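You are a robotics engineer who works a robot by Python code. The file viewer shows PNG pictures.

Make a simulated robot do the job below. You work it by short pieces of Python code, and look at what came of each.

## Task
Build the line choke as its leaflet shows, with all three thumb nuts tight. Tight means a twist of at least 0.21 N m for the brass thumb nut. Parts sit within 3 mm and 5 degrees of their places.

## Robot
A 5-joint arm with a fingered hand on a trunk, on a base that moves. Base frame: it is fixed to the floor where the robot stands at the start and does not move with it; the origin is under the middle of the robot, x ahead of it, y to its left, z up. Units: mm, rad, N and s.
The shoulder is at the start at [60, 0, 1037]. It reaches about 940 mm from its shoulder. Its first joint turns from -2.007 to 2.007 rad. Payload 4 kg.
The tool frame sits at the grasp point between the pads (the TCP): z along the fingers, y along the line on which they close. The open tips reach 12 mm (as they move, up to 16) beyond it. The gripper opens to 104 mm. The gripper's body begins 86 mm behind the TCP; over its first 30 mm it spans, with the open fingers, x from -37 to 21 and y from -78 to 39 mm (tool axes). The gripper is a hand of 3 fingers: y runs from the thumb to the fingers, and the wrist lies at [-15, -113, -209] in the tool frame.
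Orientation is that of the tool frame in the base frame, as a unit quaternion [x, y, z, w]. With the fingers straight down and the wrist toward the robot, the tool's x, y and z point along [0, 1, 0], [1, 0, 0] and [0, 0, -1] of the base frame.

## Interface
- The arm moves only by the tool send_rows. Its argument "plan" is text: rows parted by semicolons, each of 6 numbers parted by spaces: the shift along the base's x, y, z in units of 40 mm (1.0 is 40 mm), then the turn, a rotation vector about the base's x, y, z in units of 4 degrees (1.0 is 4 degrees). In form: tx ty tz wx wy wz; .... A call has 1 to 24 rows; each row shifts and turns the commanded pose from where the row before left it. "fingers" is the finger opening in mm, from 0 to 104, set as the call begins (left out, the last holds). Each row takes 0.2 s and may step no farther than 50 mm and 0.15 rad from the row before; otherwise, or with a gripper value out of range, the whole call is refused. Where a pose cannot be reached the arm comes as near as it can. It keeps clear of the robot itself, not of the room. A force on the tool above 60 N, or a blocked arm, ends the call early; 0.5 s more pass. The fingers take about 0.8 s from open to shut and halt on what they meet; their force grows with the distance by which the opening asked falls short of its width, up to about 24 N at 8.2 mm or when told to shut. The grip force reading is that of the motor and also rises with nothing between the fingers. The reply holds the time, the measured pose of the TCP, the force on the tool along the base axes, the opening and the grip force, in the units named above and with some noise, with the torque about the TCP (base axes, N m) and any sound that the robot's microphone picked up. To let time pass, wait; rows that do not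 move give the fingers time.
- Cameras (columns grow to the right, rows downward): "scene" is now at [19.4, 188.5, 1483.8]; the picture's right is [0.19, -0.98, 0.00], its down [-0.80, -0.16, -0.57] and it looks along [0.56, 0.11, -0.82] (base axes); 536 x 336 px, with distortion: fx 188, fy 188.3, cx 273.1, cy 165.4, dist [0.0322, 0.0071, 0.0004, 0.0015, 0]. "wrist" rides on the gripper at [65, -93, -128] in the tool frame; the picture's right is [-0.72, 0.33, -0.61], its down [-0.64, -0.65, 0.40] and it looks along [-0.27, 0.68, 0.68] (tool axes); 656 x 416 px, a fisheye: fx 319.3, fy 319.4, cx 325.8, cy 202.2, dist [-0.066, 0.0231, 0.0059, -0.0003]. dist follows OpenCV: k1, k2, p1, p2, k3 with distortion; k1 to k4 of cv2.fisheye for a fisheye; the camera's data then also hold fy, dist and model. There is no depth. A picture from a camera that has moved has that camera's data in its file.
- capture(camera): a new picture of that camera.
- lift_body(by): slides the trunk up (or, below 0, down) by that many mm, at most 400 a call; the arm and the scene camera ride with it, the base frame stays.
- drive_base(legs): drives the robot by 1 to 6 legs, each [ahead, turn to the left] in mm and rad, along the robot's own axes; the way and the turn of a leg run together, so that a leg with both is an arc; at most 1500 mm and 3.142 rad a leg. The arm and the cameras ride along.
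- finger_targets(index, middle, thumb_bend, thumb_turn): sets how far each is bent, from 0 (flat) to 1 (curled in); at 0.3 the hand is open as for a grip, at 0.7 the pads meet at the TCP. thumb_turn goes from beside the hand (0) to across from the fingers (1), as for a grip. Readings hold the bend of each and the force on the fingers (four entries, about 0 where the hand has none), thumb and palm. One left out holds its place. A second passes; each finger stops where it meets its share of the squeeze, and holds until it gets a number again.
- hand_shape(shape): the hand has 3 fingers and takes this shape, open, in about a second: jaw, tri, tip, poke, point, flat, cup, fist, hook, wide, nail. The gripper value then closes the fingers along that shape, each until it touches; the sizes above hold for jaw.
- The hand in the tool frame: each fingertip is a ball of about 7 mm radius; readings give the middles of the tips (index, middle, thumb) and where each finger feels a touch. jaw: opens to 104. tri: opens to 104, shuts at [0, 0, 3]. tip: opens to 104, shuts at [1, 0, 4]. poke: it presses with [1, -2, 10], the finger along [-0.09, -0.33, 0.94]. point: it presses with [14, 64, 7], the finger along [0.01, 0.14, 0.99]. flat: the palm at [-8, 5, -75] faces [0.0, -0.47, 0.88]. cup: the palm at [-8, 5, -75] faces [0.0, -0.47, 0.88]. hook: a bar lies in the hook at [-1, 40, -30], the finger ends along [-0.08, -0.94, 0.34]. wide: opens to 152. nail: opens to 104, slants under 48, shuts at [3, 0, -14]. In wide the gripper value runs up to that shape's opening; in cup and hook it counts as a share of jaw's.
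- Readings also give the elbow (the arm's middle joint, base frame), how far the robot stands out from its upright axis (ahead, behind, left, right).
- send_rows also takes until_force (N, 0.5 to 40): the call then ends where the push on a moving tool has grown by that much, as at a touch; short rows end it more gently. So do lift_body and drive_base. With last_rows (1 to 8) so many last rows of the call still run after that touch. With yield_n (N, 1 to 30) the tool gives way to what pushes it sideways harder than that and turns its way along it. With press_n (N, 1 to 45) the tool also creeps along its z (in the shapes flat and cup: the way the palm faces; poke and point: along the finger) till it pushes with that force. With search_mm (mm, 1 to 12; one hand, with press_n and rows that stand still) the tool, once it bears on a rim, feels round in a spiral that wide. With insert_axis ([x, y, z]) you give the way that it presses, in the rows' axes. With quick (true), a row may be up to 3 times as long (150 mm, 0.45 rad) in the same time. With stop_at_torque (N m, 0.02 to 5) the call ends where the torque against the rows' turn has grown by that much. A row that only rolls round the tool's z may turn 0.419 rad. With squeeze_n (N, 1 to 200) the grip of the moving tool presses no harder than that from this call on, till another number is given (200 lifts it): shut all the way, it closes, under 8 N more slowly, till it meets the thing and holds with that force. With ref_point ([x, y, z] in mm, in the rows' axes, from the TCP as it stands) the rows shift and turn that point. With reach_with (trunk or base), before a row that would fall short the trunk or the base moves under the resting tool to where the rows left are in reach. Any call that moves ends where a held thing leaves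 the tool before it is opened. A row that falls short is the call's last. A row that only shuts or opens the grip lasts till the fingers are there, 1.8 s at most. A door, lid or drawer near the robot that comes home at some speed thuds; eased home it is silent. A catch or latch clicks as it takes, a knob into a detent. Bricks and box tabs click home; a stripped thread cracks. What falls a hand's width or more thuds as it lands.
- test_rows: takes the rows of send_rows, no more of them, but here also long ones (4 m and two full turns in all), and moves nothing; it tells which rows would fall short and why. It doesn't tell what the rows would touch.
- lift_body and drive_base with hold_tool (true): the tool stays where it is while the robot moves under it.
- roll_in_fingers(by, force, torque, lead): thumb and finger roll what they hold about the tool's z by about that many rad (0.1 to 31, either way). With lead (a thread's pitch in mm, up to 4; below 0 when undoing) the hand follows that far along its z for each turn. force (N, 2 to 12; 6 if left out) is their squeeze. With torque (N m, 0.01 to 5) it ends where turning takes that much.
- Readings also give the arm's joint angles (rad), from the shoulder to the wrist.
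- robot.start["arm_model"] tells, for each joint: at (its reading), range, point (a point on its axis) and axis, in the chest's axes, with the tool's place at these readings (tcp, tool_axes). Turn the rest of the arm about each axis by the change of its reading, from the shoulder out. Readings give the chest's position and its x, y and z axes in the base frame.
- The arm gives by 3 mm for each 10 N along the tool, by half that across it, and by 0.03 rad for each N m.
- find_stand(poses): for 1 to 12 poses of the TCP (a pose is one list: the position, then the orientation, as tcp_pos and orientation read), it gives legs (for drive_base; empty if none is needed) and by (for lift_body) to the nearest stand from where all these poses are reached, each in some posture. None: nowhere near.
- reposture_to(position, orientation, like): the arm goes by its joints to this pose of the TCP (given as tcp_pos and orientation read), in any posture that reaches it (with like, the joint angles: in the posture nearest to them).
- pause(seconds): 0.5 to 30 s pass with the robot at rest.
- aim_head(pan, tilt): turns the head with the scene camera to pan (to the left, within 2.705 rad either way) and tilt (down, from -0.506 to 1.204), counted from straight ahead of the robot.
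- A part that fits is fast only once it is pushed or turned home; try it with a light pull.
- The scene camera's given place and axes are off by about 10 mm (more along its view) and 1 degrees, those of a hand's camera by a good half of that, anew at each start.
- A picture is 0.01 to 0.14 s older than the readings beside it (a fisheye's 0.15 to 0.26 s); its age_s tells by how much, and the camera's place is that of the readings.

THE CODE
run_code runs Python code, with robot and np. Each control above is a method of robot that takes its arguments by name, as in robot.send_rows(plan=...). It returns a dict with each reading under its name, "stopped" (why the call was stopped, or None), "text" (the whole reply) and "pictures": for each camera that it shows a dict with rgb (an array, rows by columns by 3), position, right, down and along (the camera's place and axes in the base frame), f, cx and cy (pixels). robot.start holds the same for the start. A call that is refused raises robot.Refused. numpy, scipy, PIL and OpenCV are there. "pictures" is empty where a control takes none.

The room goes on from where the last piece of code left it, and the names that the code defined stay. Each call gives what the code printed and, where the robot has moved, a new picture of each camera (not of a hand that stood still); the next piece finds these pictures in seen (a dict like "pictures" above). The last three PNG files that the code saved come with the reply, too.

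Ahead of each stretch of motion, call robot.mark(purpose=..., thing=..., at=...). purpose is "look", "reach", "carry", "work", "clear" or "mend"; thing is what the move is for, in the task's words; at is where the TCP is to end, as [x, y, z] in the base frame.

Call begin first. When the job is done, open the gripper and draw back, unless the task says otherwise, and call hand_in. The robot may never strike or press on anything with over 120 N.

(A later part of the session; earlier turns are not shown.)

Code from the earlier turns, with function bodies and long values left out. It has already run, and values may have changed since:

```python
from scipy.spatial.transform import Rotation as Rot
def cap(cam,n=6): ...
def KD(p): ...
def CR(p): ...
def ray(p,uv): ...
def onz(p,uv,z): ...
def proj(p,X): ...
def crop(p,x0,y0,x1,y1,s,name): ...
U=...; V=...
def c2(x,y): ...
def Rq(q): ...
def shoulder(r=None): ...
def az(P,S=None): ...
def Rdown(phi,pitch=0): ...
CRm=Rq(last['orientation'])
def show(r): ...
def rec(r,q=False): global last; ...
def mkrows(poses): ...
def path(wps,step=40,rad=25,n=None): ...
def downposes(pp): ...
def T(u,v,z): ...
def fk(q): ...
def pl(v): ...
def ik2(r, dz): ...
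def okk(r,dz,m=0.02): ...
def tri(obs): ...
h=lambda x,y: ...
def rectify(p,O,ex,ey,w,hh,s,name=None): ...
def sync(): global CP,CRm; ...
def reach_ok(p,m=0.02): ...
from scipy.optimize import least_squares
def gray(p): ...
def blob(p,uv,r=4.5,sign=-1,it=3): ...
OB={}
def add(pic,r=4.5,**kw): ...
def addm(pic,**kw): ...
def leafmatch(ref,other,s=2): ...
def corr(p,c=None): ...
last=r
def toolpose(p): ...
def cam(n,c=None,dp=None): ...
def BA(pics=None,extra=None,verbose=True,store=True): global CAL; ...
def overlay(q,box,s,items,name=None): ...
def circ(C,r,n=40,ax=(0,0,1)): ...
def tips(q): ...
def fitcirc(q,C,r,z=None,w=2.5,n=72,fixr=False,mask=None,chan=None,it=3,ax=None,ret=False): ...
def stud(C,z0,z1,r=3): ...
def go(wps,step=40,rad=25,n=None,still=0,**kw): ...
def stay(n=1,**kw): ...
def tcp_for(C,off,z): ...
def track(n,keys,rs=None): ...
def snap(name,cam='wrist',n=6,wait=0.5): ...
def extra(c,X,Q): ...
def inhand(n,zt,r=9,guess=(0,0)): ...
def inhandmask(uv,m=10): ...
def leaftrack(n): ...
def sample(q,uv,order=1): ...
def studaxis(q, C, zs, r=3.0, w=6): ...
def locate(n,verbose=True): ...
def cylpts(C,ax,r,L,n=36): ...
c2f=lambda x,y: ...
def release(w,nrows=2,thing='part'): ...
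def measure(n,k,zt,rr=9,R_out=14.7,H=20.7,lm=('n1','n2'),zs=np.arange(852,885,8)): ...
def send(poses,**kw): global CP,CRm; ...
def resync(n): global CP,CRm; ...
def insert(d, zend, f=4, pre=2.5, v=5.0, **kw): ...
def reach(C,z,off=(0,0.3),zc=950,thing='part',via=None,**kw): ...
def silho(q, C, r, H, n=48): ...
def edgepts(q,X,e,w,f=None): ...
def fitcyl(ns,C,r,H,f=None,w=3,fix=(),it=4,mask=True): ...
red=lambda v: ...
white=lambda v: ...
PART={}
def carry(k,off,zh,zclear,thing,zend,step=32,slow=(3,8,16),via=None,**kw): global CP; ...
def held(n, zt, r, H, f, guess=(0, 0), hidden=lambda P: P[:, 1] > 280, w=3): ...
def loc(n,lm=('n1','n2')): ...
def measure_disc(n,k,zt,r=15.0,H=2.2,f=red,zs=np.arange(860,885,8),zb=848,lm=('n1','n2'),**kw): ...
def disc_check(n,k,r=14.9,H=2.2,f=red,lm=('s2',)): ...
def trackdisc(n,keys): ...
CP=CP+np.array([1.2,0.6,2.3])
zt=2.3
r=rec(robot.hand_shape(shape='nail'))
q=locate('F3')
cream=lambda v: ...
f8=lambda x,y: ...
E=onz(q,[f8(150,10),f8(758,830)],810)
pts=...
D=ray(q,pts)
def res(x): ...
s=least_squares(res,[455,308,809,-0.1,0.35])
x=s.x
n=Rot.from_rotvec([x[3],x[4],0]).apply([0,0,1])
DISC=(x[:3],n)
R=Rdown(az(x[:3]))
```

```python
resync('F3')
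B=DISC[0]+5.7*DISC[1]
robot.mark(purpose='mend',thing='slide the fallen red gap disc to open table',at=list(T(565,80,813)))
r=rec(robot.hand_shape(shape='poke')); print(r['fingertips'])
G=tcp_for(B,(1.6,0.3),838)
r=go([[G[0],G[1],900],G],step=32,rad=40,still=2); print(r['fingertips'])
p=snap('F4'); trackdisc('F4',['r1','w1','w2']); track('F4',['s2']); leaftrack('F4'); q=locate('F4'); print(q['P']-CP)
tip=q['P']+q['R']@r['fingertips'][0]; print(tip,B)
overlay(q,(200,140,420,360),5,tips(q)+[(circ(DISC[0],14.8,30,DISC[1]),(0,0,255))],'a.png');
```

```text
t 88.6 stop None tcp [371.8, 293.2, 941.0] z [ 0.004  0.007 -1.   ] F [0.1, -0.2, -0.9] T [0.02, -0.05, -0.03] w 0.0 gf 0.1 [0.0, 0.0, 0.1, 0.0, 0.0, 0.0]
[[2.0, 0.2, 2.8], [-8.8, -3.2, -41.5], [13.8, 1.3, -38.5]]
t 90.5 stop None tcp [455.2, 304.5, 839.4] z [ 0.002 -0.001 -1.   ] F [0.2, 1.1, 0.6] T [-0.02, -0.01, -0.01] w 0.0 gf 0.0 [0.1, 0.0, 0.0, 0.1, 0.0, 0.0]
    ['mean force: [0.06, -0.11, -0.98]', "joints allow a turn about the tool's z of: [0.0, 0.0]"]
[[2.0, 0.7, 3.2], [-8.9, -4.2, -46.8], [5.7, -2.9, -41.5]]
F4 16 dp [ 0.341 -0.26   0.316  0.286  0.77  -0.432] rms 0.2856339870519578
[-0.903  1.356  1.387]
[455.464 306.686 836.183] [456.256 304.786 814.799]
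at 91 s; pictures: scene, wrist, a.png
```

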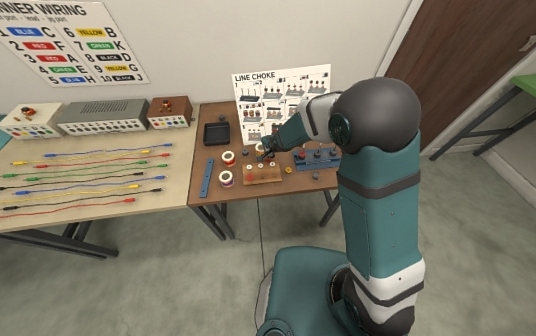

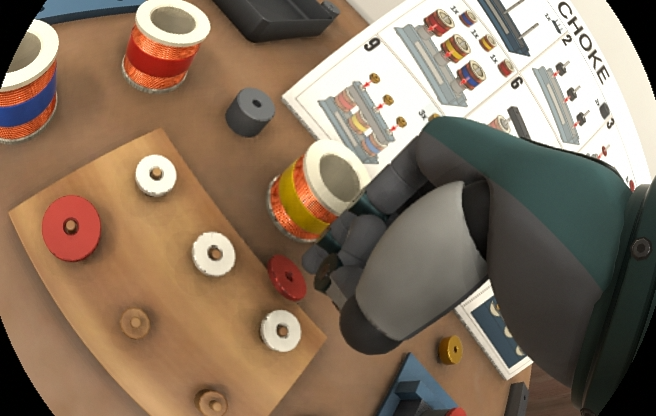

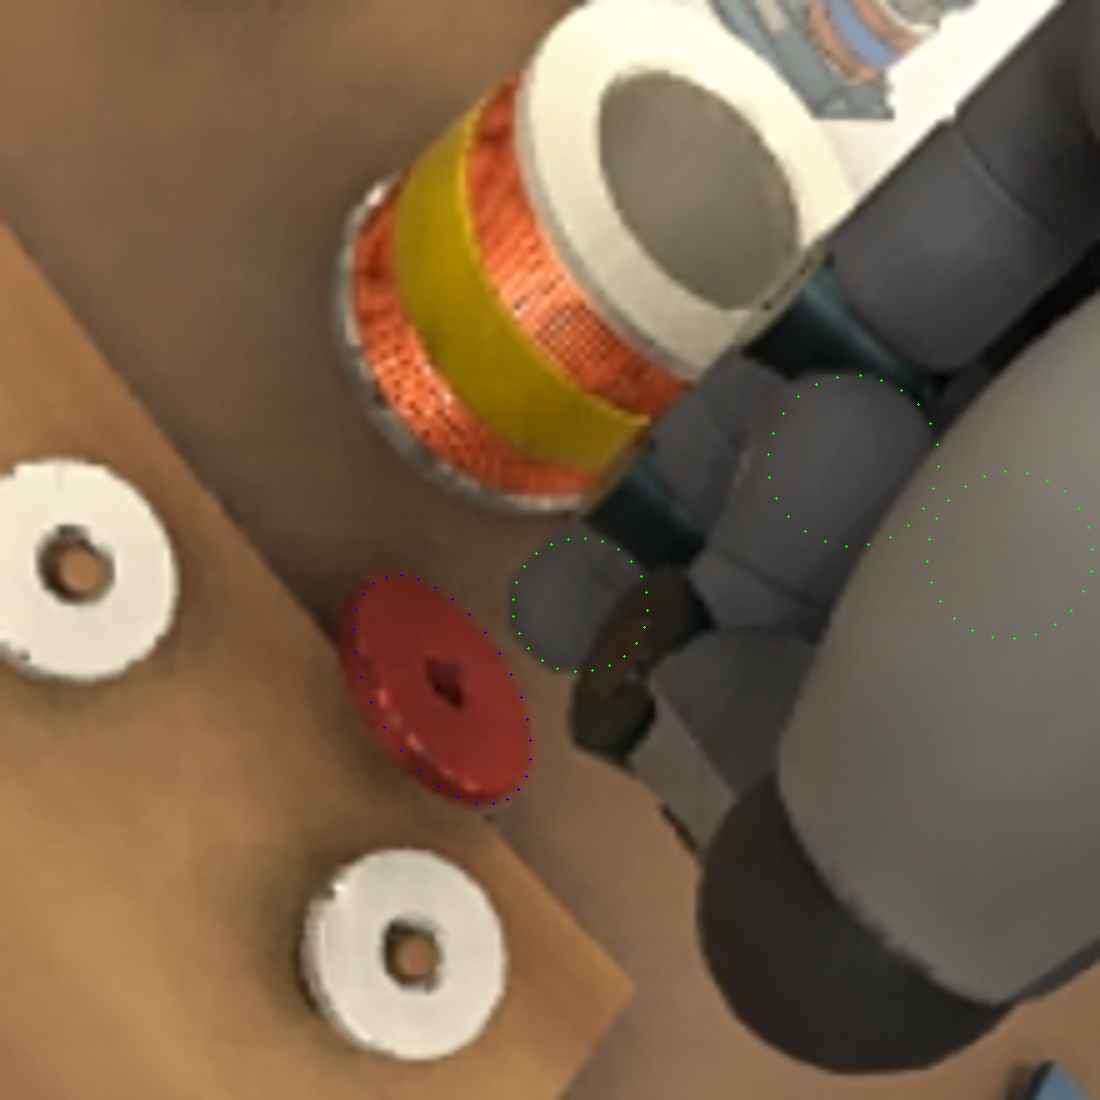

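```python
CP=CP+[-0.9,1.3,1.3]
a=CP+[1.0,-1.8,0]
r=go([[a[0],a[1],824],[a[0],a[1],814]],n=8,rad=2,until_force=1.5)
p=snap('F5'); crop(p,220,170,400,330,6,'a.png')
```

```text
t 92.5 stop stopped in row 7: the force on the tool changed by as much as was asked; the commanded pose now lies on the row's line, as far along as the tool got tcp [458.5, 301.0, 819.6] z [-0.    -0.004 -1.   ] F [-0.5, 0.4, 1.3] T [-0.04, 0.02, -0.05] w 0.0 gf 0.0 [1.2, 0.1, 0.0, 0.0, 0.0, 0.0]
    ['touch: [[4.2, 0.4, 10.0], -, -]', "joints allow a turn about the tool's z of: [0.0, 0.0]", "stopped in row 7: the force on the tool changed by as much as was asked; the commanded pose now lies on the row's line, as far along as the tool got"]
at 93 s; pictures: scene, wrist, a.png
```

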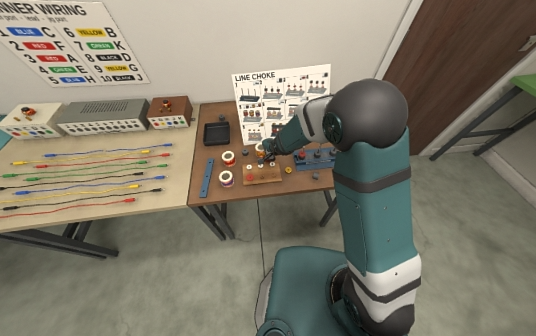

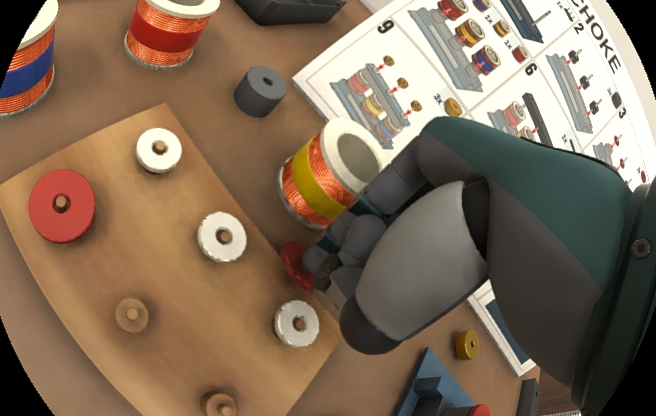

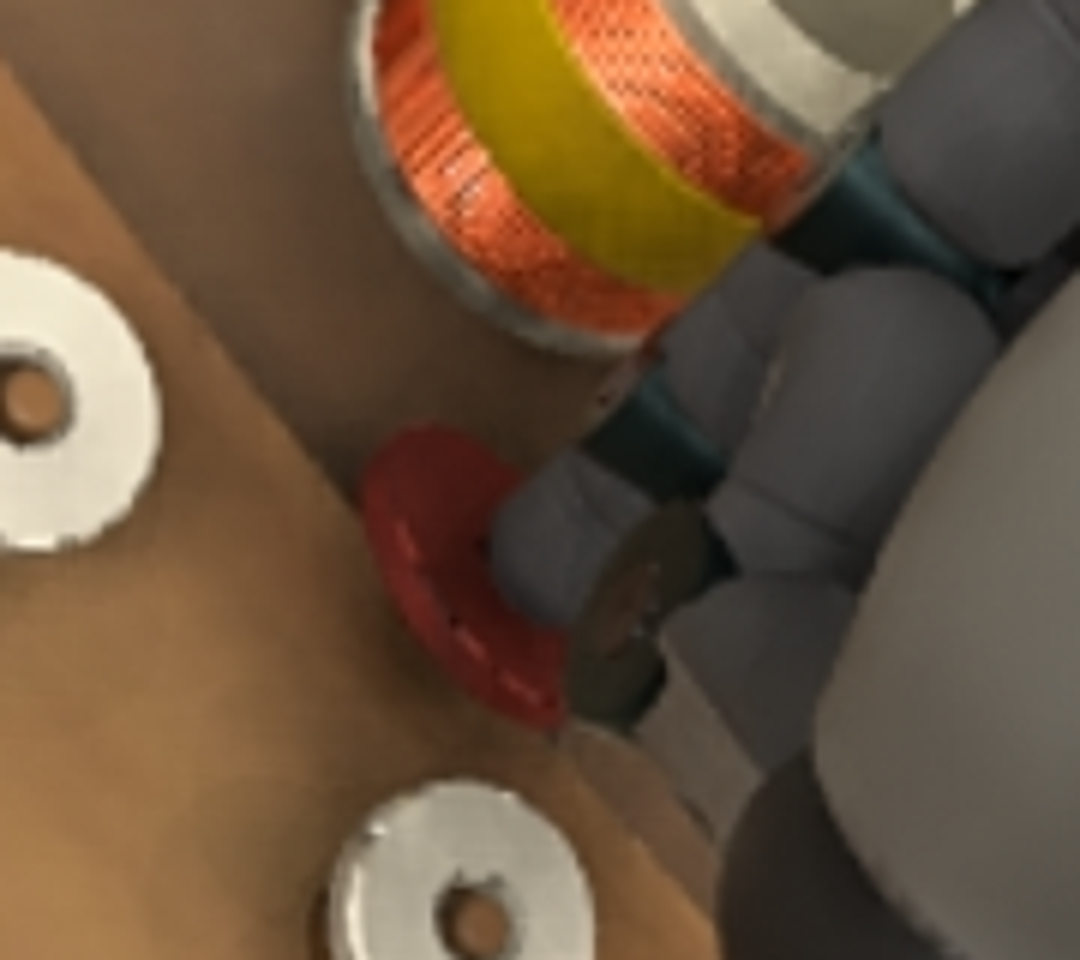

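```python
e=T(565-528,80-142,0); a=CP.copy()
pp=[a+e*s+[0,0,-min(s*22,4.0)] for s in np.r_[0.02,0.05,0.09,0.14,0.19,0.25,0.31,0.38,0.46,0.55,0.64,0.73,0.82,0.9,0.96,1.0]]
r=send(downposes(pp),press_n=2)
p=snap('F6'); crop(p,220,170,400,330,6,'a.png')
```

```text
t 96.1 stop None tcp [508.3, 255.2, 811.2] z [-0.002 -0.003 -1.   ] F [-2.0, 1.4, 2.9] T [0.02, 0.03, -0.04] w 0.0 gf 0.0 [3.0, 0.1, 0.0, 0.1, 0.0, 0.0]
    ['touch: [[4.7, 0.1, 9.8], -, -]', "joints allow a turn about the tool's z of: [0.0, 0.0]"]
at 96 s; pictures: scene, wrist, a.png
```

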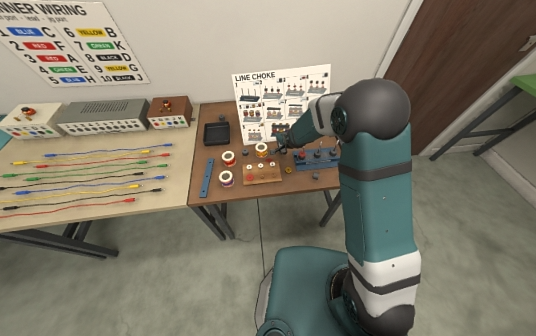

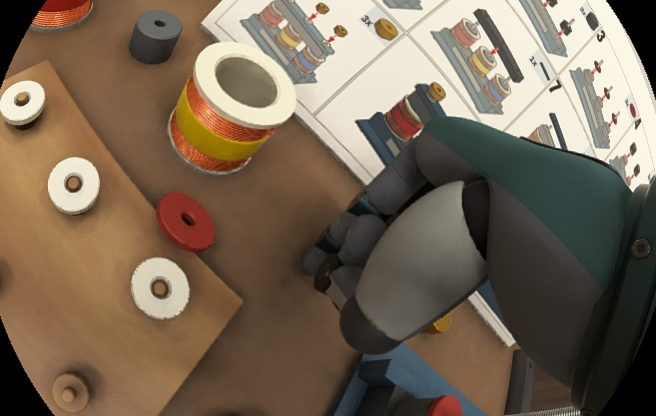

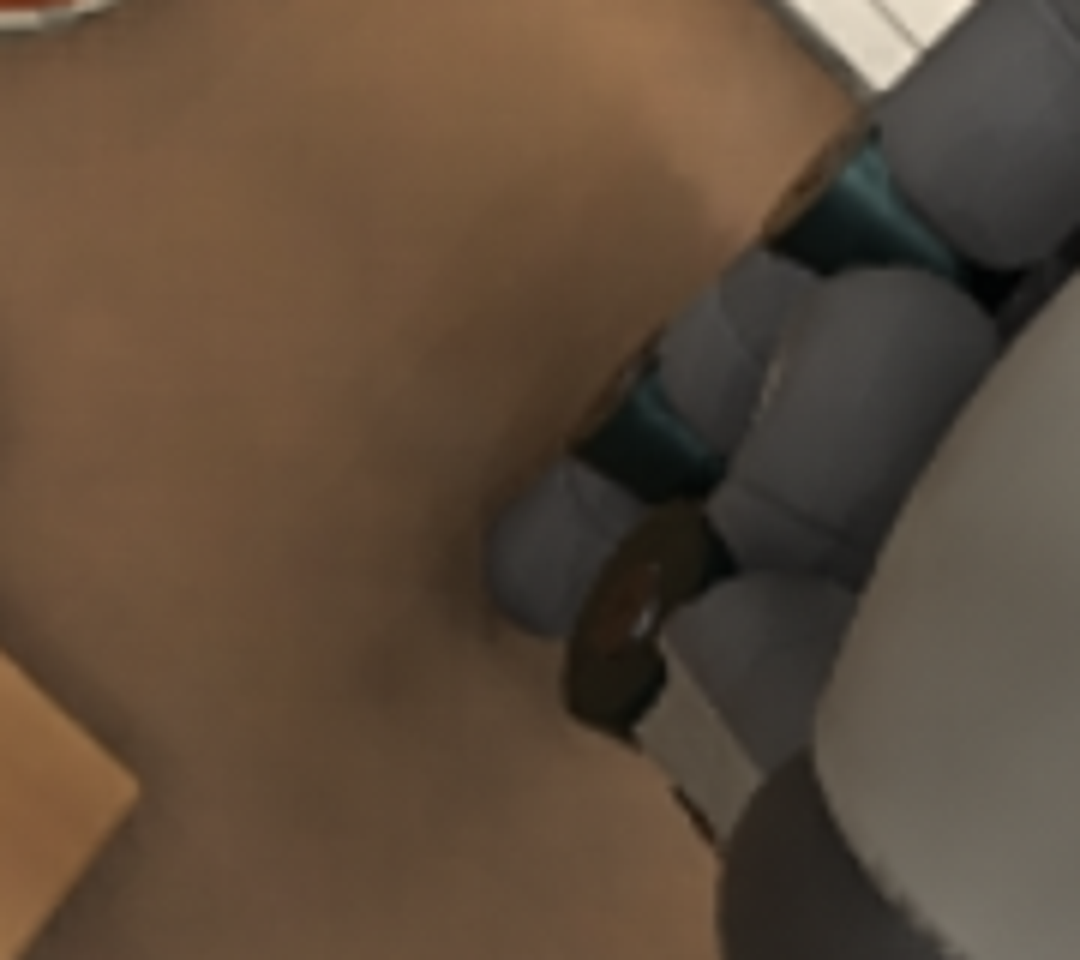

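```python
trackdisc('F6',['w1','w2','w3']); track('F6',['s2']); leaftrack('F6'); q=locate('F6'); print(q['P'],CP)
def fitlean(n,x0,w=3,r=15.0,H=2.6):
    q=cam(n); x=np.array(x0,float); th=np.linspace(0,2*np.pi,48,endpoint=False)
    for it in range(4):
        M=Rot.from_rotvec([x[3],x[4],0]).as_matrix(); e=np.c_[np.cos(th),np.sin(th),0*th]@M.T; X=x[:3]+r*e
        near=((q['position']-X)*e).sum(1)>0; X[near]-=H*M[:,2]
        P,ok=edgepts(q,X,e,w,red); D=ray(q,P[ok]); nr=near[ok]
        def res(x):
            nn=Rot.from_rotvec([x[3],x[4],0]).apply([0,0,1]); C=x[:3]-nr[:,None]*H*nn
            Y=q['position']+D*(((C-q['position'])@nn)/(D@nn))[:,None]
            return np.r_[np.linalg.norm(Y-C,axis=1)-r,(x[2]-3*nn[2]-14.8*np.hypot(nn[0],nn[1])-801)*3]
        s=least_squares(res,x,loss='soft_l1',f_scale=.2); x=s.x; w=max(1.5,w*.7)
    return x,Rot.from_rotvec([x[3],x[4],0]).apply([0,0,1]),np.median(np.abs(s.fun))
X0=onz(q,[187,219],809.5); x,n,m=fitlean('F6',np.r_[X0,-0.1,0.39]); print(x,n,m,x[:3]@U,x[:3]@V); DISC=(x[:3],n)
def toolray(q,uv,axis,val):
    d=ray(q,uv)@q['R']; o=(q['position']-q['P'])@q['R']; return o+d*(val-o[axis])/d[axis]
for xx in (8,14,20): print(xx,toolray(q,[220+620/6,170+615/6],0,xx),toolray(q,[220+565/6,170+690/6],0,xx),toolray(q,[220+625/6,170+372/6],0,xx-3))
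print(last['fingertips'])
overlay(q,(120,120,420,360),4,[(circ(x[:3],14.8,30,n),(0,255,0))],'a.png');
```

```text
F6 41 dp [-0.815  0.777  0.355  1.888 -0.931  0.424] rms 0.3512189631571681
[507.864 256.22  810.738] [508.3 255.2 811.2]
[454.532 302.951 810.266  -0.145   0.439] [0.424 0.14  0.895] 0.114811999557757 527.8574836287987 140.51769241983365
8 [  8.    -19.297 -21.57 ] [  8.    -25.051 -18.426] [ 5.    18.293  1.876]
14 [ 14.    -27.207 -33.079] [ 14.    -32.309 -30.29 ] [ 11.      6.776 -11.53 ]
20 [ 20.    -35.116 -44.587] [ 20.    -39.567 -42.155] [ 17.     -4.741 -24.936]
[[1.7, -1.5, 2.2], [-8.9, -4.2, -46.8], [5.7, -2.9, -41.5]]
at 96 s; pictures: a.png
```

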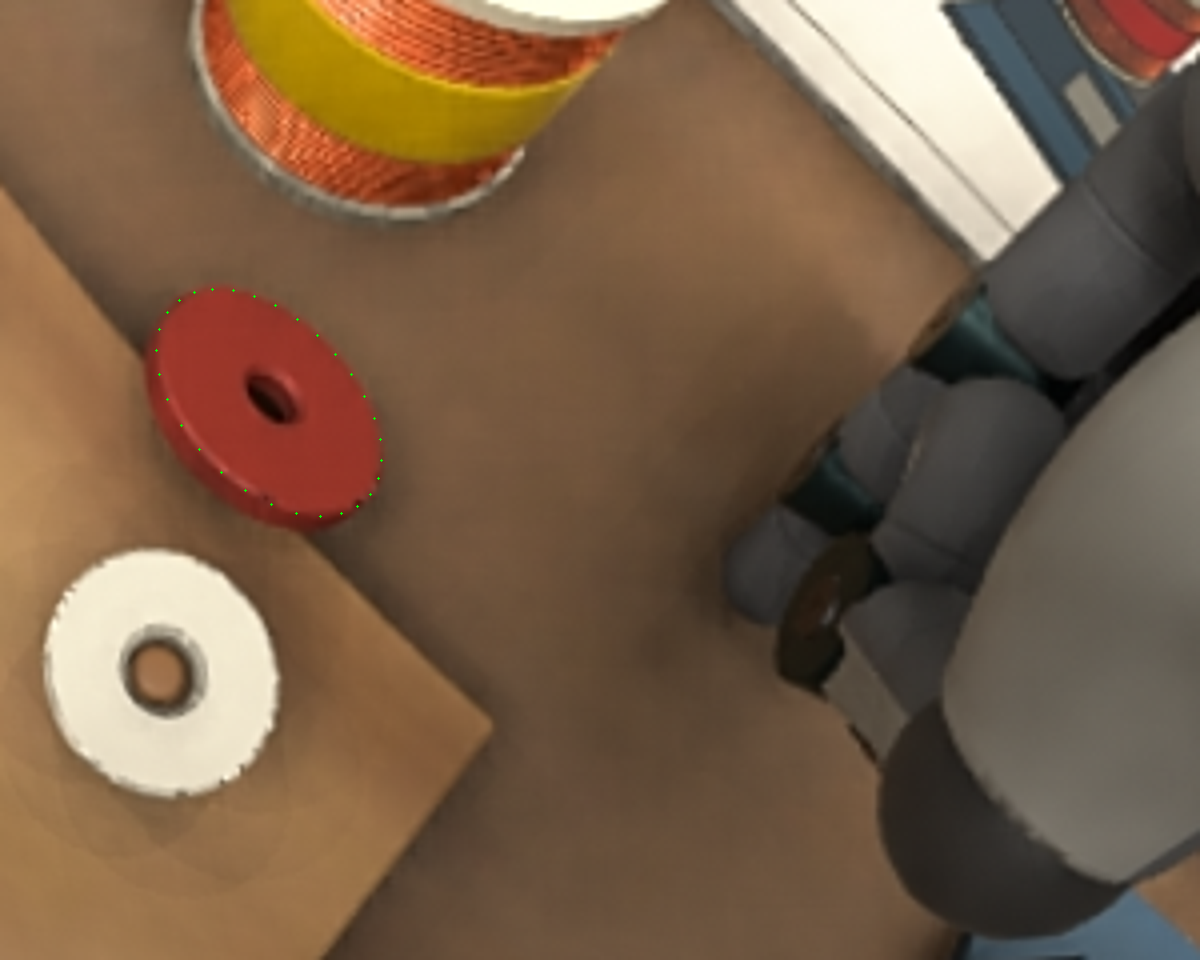

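```python
resync('F6')
def pk(B,pitch):
    P=np.array(B,float)
    for _ in range(3): R=Rdown(az(P),pitch); P=np.array(B)-R@[2,0.5,3]
    return P,R
B0=CP+CRm@[2,0.5,3]; CP0=CP.copy(); CP=B0
pp=path([B0+[0,0,28],T(530,125,836),T(529.5,166,836),T(529.5,166,820)],step=25,rad=14); CP=CP0
poses=[pk(p,-0.23*min(1,(i+1)/4)) for i,p in enumerate(pp)]
r=send(poses)
r=send([pk(T(529.5,166,z),-0.23) for z in (816,812,809.5,809.5)],until_force=2)
p=snap('F7'); trackdisc('F7',['w1','w2','r1']); track('F7',['s2']); q=locate('F7'); B=q['P']+q['R']@[2,0.5,3]; print(B@U,B@V,B[2])
crop(p,200,150,400,330,6,'a.png')
```

```text
t 97.9 stop None tcp [449.7, 322.7, 821.4] z [ 0.19   0.131 -0.973] F [-0.2, 0.6, -0.7] T [-0.03, 0.0, 0.01] w 0.0 gf 0.0 [0.0, 0.0, 0.0, 0.1, 0.1, 0.0]
    ["joints allow a turn about the tool's z of: [0.0, 0.0]"]
t 98.9 stop stopped in row 3: the force on the tool changed by as much as was asked; the commanded pose now lies on the row's line, as far along as the tool got tcp [450.7, 323.5, 818.2] z [ 0.188  0.132 -0.973] F [-0.2, 0.5, 0.8] T [0.0, -0.01, 0.0] w 0.0 gf 0.0 [0.1, 1.0, 0.1, 0.0, 0.1, 0.0]
    ['touch: [-, [-10.2, 27.2, -22.6], -]', "joints allow a turn about the tool's z of: [0.0, 0.0]", "stopped in row 3: the force on the tool changed by as much as was asked; the commanded pose now lies on the row's line, as far along as the tool got"]
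F7 4 dp [ 0.725 -0.258  0.444  1.261 -0.19  -1.201] rms 0.5010107366345803
532.2007338647649 163.15287279515462 815.6533196239801
at 99 s; pictures: scene, wrist, a.png
```

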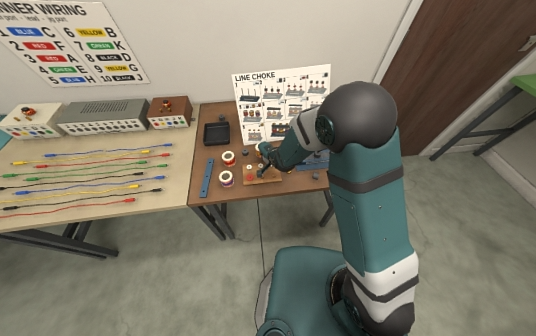

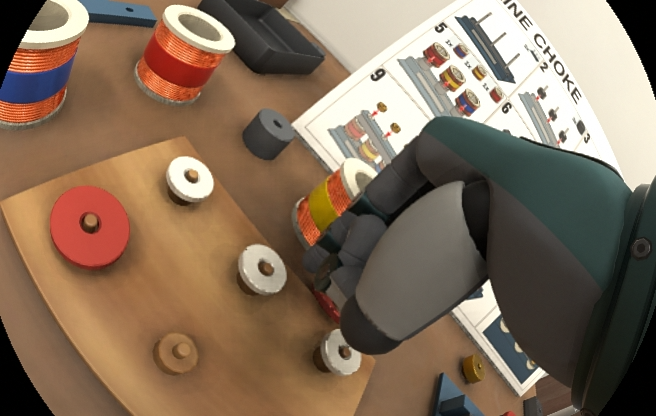

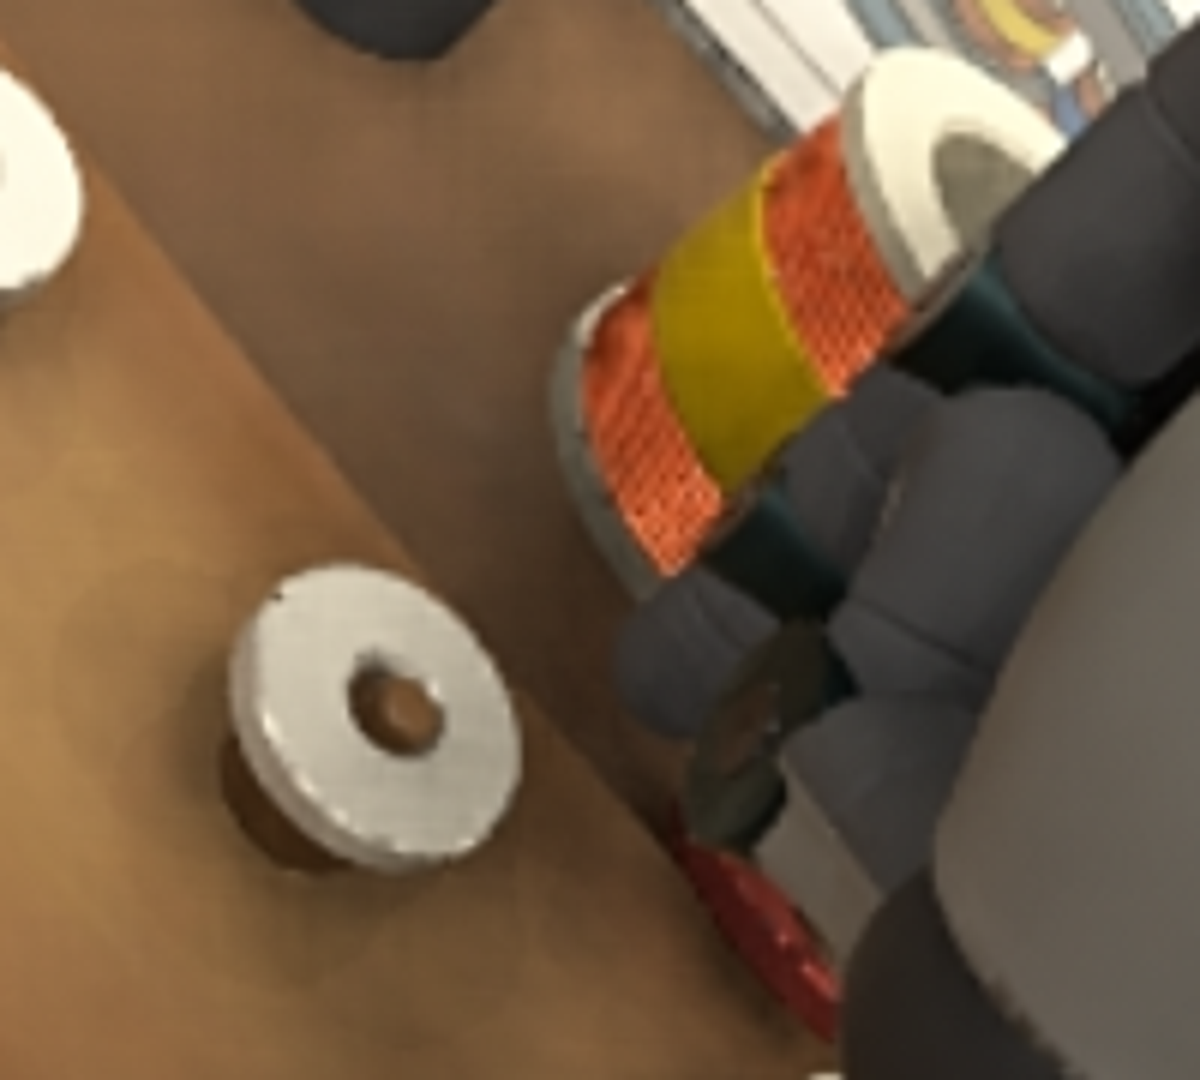

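```python
resync('F7')
r=send([pk(T(528,163.5,816),-0.28)]*2)
r=send([pk(T(528,v,z),-0.28) for v,z in ((163.5,814),(163,812),(162.5,810),(162,809.5),(162,809.5))],until_force=2)
p=snap('F8'); trackdisc('F8',['w1','w2','r1']); track('F8',['s2']); q=locate('F8'); B=q['P']+q['R']@[2,0.5,3]; print(B@U,B@V,B[2])
crop(p,200,150,400,330,6,'a.png')
```

```text
t 99.7 stop None tcp [445.5, 321.7, 818.1] z [ 0.228  0.158 -0.961] F [-1.3, 0.8, -0.5] T [-0.02, -0.01, 0.02] w 0.0 gf 0.1 [0.0, 0.1, 0.0, 0.0, 0.0, 0.1]
    ["joints allow a turn about the tool's z of: [0.0, 0.0]"]
t 100.9 stop stopped in row 3: the force on the tool changed by as much as was asked; the commanded pose now lies on the row's line, as far along as the tool got tcp [447.0, 322.5, 815.4] z [ 0.229  0.16  -0.96 ] F [0.5, -0.4, 1.1] T [0.02, -0.04, -0.01] w 0.0 gf 0.0 [0.0, 0.8, 0.0, 0.0, 0.0, 0.1]
    ['touch: [-, [-11.2, 33.9, -21.4], -]', "joints allow a turn about the tool's z of: [0.0, 0.0]", "stopped in row 3: the force on the tool changed by as much as was asked; the commanded pose now lies on the row's line, as far along as the tool got"]
F8 4 dp [ 0.117 -0.569  0.308  1.111 -0.16  -0.56 ] rms 0.610089622027205
527.1486949554185 163.6378430828472 812.6597008084859
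at 101 s; pictures: scene, wrist, a.png
```

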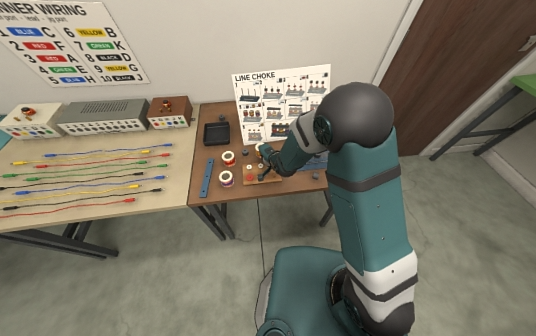

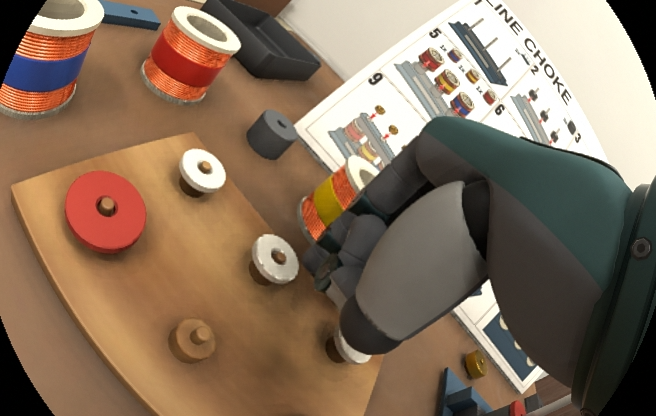

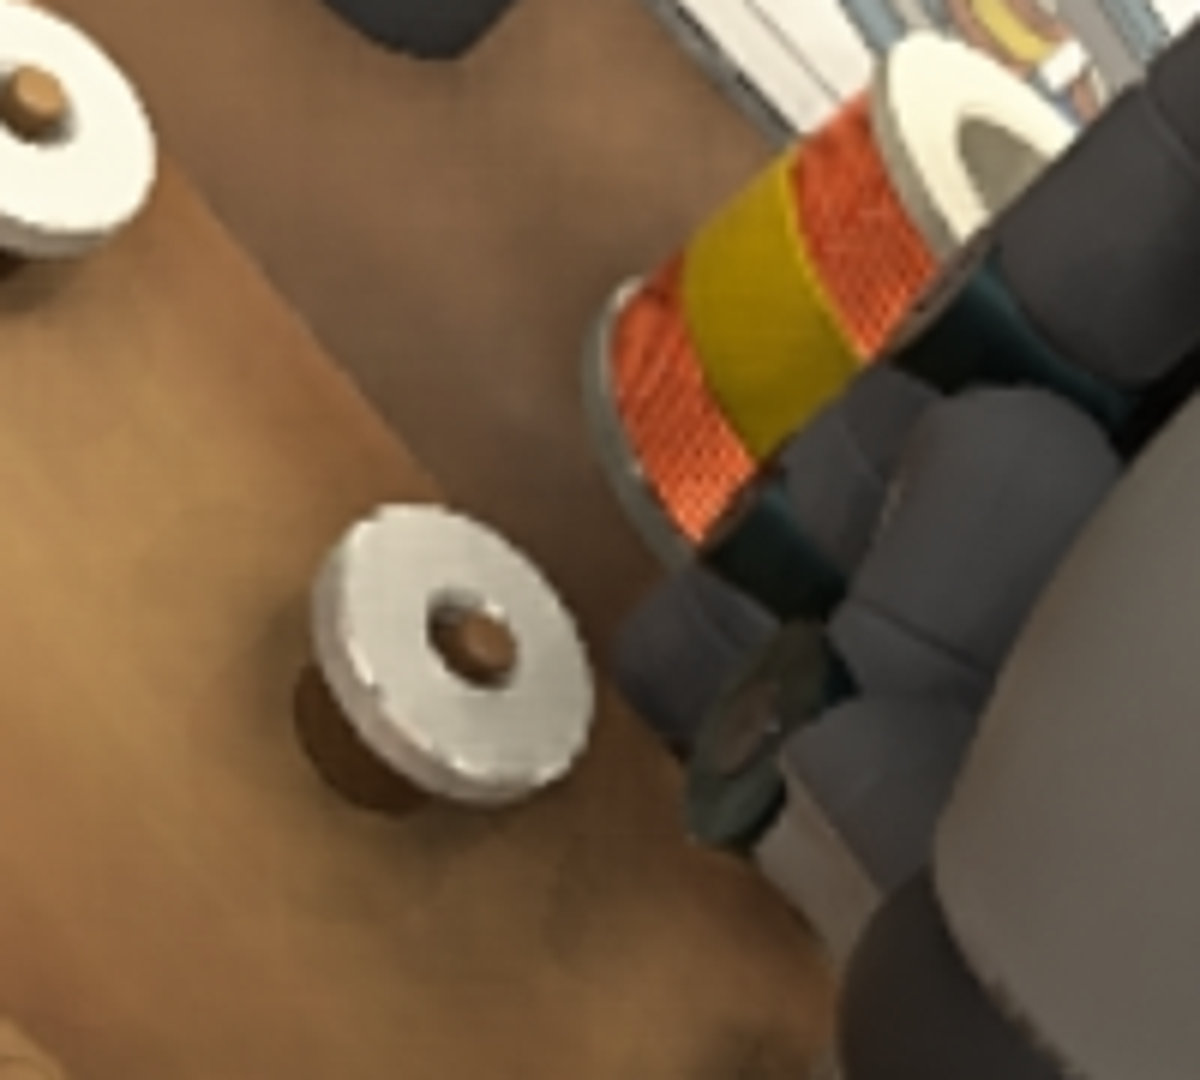

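```python
resync('F8')
poses=[]
for v in np.r_[162,159,np.arange(155,92,-4.5),92]:
    z=np.interp(v,[110,135,148,162],[809.0,810.5,813.0,813.3]); u=np.interp(v,[90,120,163],[533,528.5,527.5]); pt_=np.interp(v,[110,145,160],[-0.1,-0.22,-0.28])
    poses.append(pk(T(u,v,z),pt_))
r=send(poses+[poses[-1]],until_force=3)
p=snap('F9'); crop(p,200,150,400,360,5,'a.png')
```

```text
t 103.7 stop stopped in row 11: the force on the tool changed by as much as was asked; the commanded pose now lies on the row's line, as far along as the tool got tcp [459.8, 287.1, 813.1] z [ 0.126  0.076 -0.989] F [0.0, -0.3, 0.2] T [-0.03, 0.01, -0.02] w 0.0 gf 0.1 [0.0, 0.1, 0.1, 0.1, 0.1, 0.0]
    ["joints allow a turn about the tool's z of: [0.0, 0.0]", "stopped in row 11: the force on the tool changed by as much as was asked; the commanded pose now lies on the row's line, as far along as the tool got"]
at 104 s; pictures: scene, wrist, a.png
```

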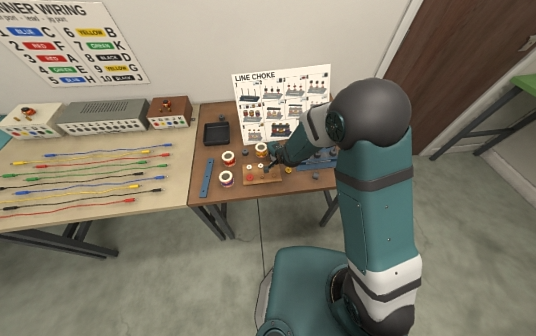

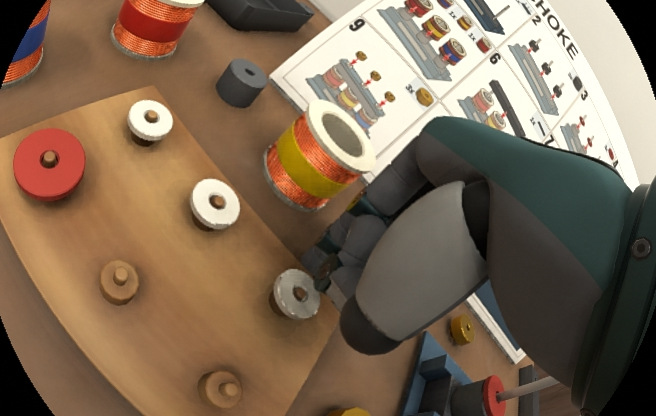

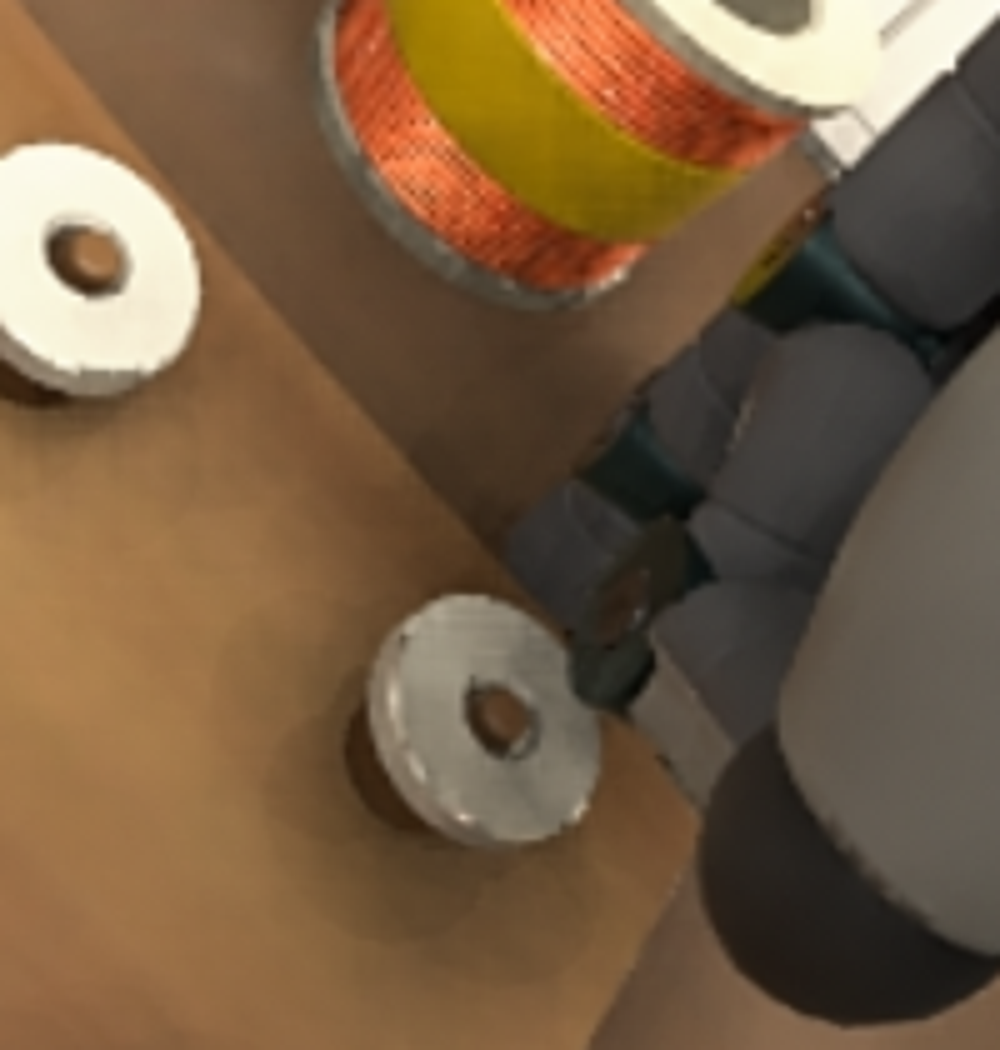

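```python
s=cap('scene',10); crop(s,235,125,325,190,14,'a.png')
trackdisc('F9',['w1','w2','r1']); track('F9',['s2']); q=locate('F9'); B=q['P']+q['R']@[2,0.5,3]; print(B@U,B@V,B[2])
```

```text
F9 4 dp [-0.115  0.675  0.696  1.474 -0.482  1.071] rms 0.532719168248494
528.2112040232836 127.48893652790439 810.401213043577
at 104 s; pictures: a.png
```

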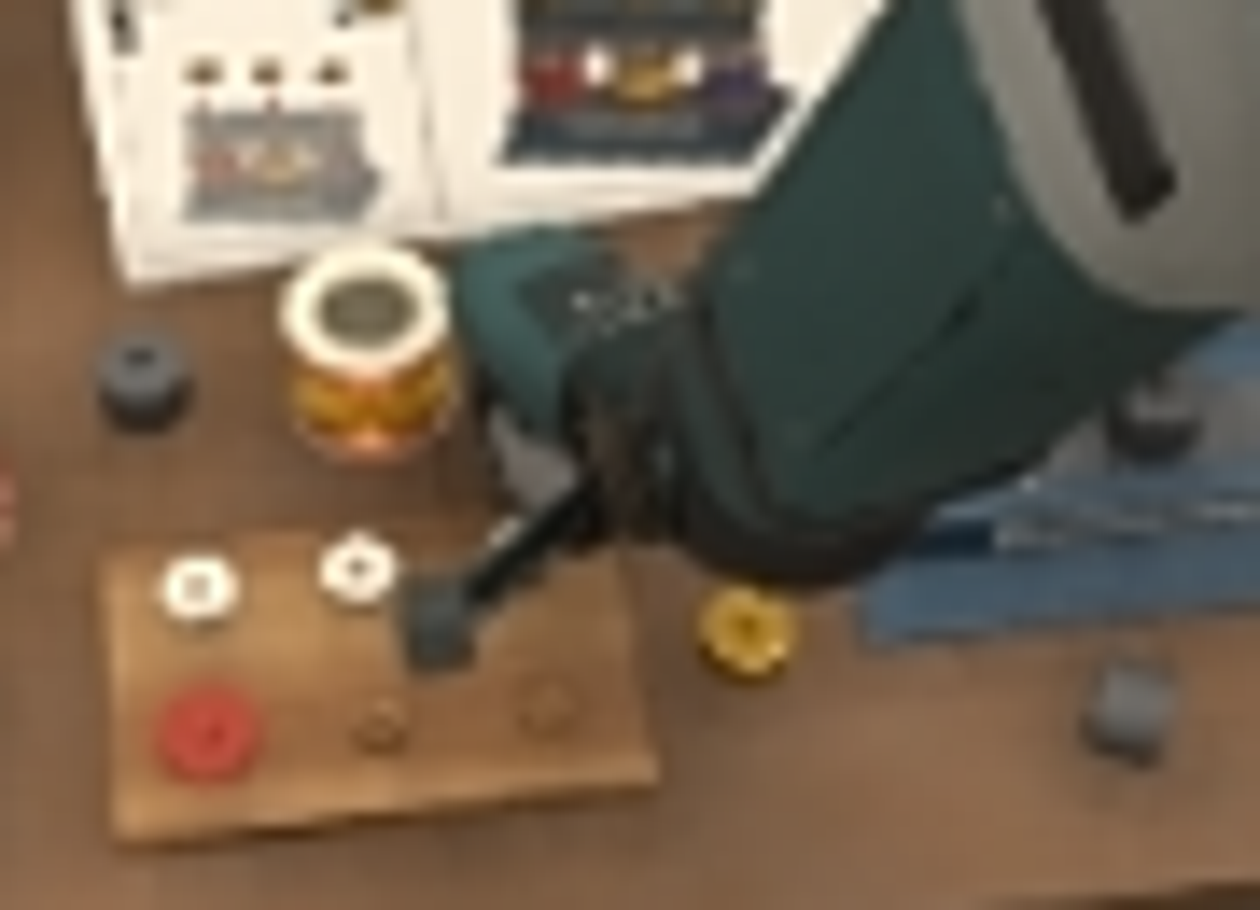

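```python
resync('F9')
poses=[]
for v in np.arange(123,92,-4.3):
    z=np.interp(v,[110,127],[808.8,810.2]); u=np.interp(v,[93,115,127],[536,530,528.5]); pt_=np.interp(v,[105,127],[-0.05,-0.14])
    poses.append(pk(T(u,v,z),pt_))
r=send(poses,until_force=3)
r=go([CP+[0,0,20],tcp_for(T(540,72,0),(0,0),885)],step=25,rad=15,still=1)
p=snap('G0'); crop(p,200,150,400,360,5,'a.png')
```

```text
t 105.7 stop None tcp [477.4, 259.4, 810.7] z [ 0.041  0.022 -0.999] F [0.5, 0.3, 0.2] T [-0.02, 0.01, -0.01] w 0.0 gf 0.1 [0.0, 0.0, 0.0, 0.0, 0.1, 0.0]
    ["joints allow a turn about the tool's z of: [0.0, 0.0]"]
t 107.1 stop None tcp [487.8, 241.5, 883.9] z [-0.003 -0.001 -1.   ] F [0.4, 0.7, -0.2] T [-0.03, 0.02, 0.0] w 0.0 gf 0.0 [0.1, 0.1, 0.1, 0.0, 0.0, 0.1]
    ["joints allow a turn about the tool's z of: [0.0, 0.0]"]
at 107 s; pictures: scene, wrist, a.png
```

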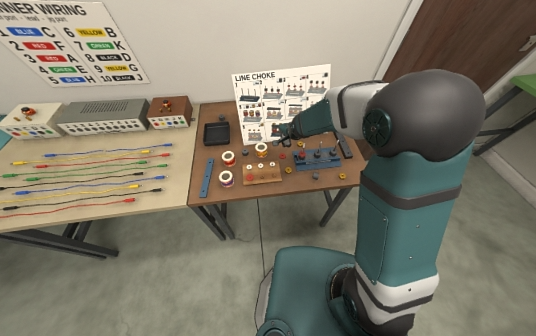

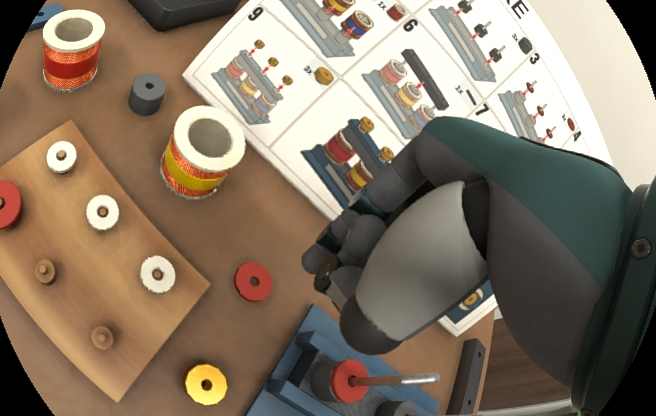

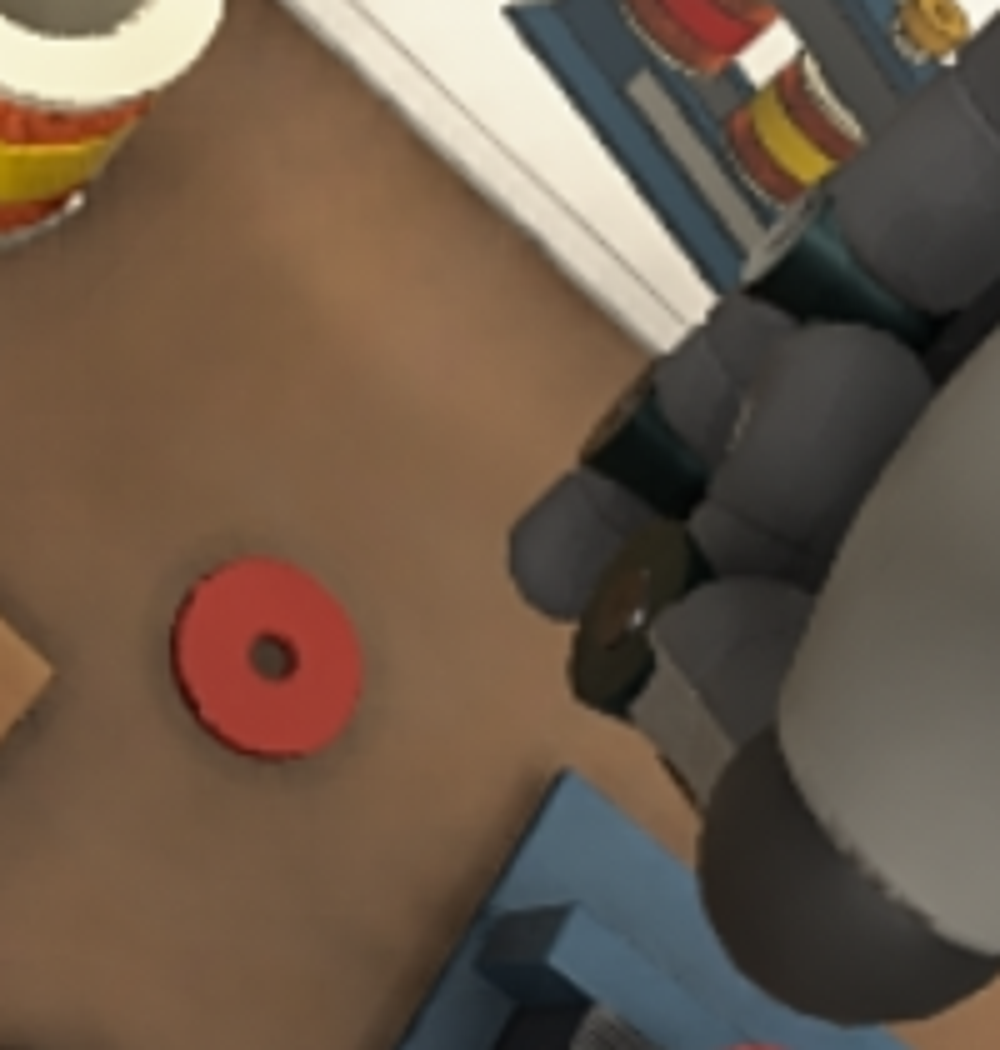

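```python
trackdisc('G0',['w1','w2','w3']); track('G0',['s2','n2']); leaftrack('G0'); q=locate('G0'); resync('G0')
x,m,nn=fitcyl(['G0'],onz(q,[254,281],804),15,2.2,red,fix=(2,4),mask=False); print(x,m,nn,x[:3]@U,x[:3]@V); PART['rf']=x
r=rec(robot.hand_shape(shape='nail'))
G=tcp_for(x[:3],(2,0),832)
robot.mark(purpose='reach',thing='red gap disc',at=[G[0],G[1],808])
r=go([G+[0,0,20],G],step=22,still=3,fingers=40); print(r['fingertips'],r['bend'])
p=snap('G1'); trackdisc('G1',['w1','w2','w3']); track('G1',['s2','n2']); q=locate('G1'); print((x[:3]-q['P'])@q['R'])
overlay(q,(230,170,400,350),7,tips(q)+[(circ(x[:3],15),(0,0,255))],'a.png');
```

```text
G0 52 dp [-0.443  0.146  0.052  0.959  0.767  0.546] rms 0.20939097837756612
[492.16  247.927 804.     14.897   2.2  ] 0.10993096309984907 50 545.770686633736 76.310268461691
t 108.0 stop None tcp [487.8, 241.4, 883.7] z [-0.003 -0.001 -1.   ] F [-0.1, -0.8, -0.4] T [0.01, 0.02, 0.0] w 95.4 gf 0.0 [0.0, 0.1, 0.0, 0.0, 0.1, 0.0]
t 109.9 stop None tcp [493.0, 245.0, 831.6] z [-0.003 -0.005 -1.   ] F [-0.2, 0.1, 0.0] T [0.01, -0.01, -0.03] w 40.3 gf 0.0 [0.0, 0.0, 0.0, 0.0, 0.0, 0.1]
    ['mean force: [-0.43, 0.37, -0.06]', "joints allow a turn about the tool's z of: [0.0, 0.0]"]
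[[1.5, 27.5, -12.8], [-9.2, -3.1, -47.3], [1.1, -27.8, -14.7]] [0.64, 0.93, 0.43, 1.0]
G1 5 dp [ 0.159  0.336  0.316  2.486 -0.316  0.955] rms 1.3351783730262734
[ 2.968 -0.42  27.56 ]
at 110 s; pictures: scene, wrist, a.png
```

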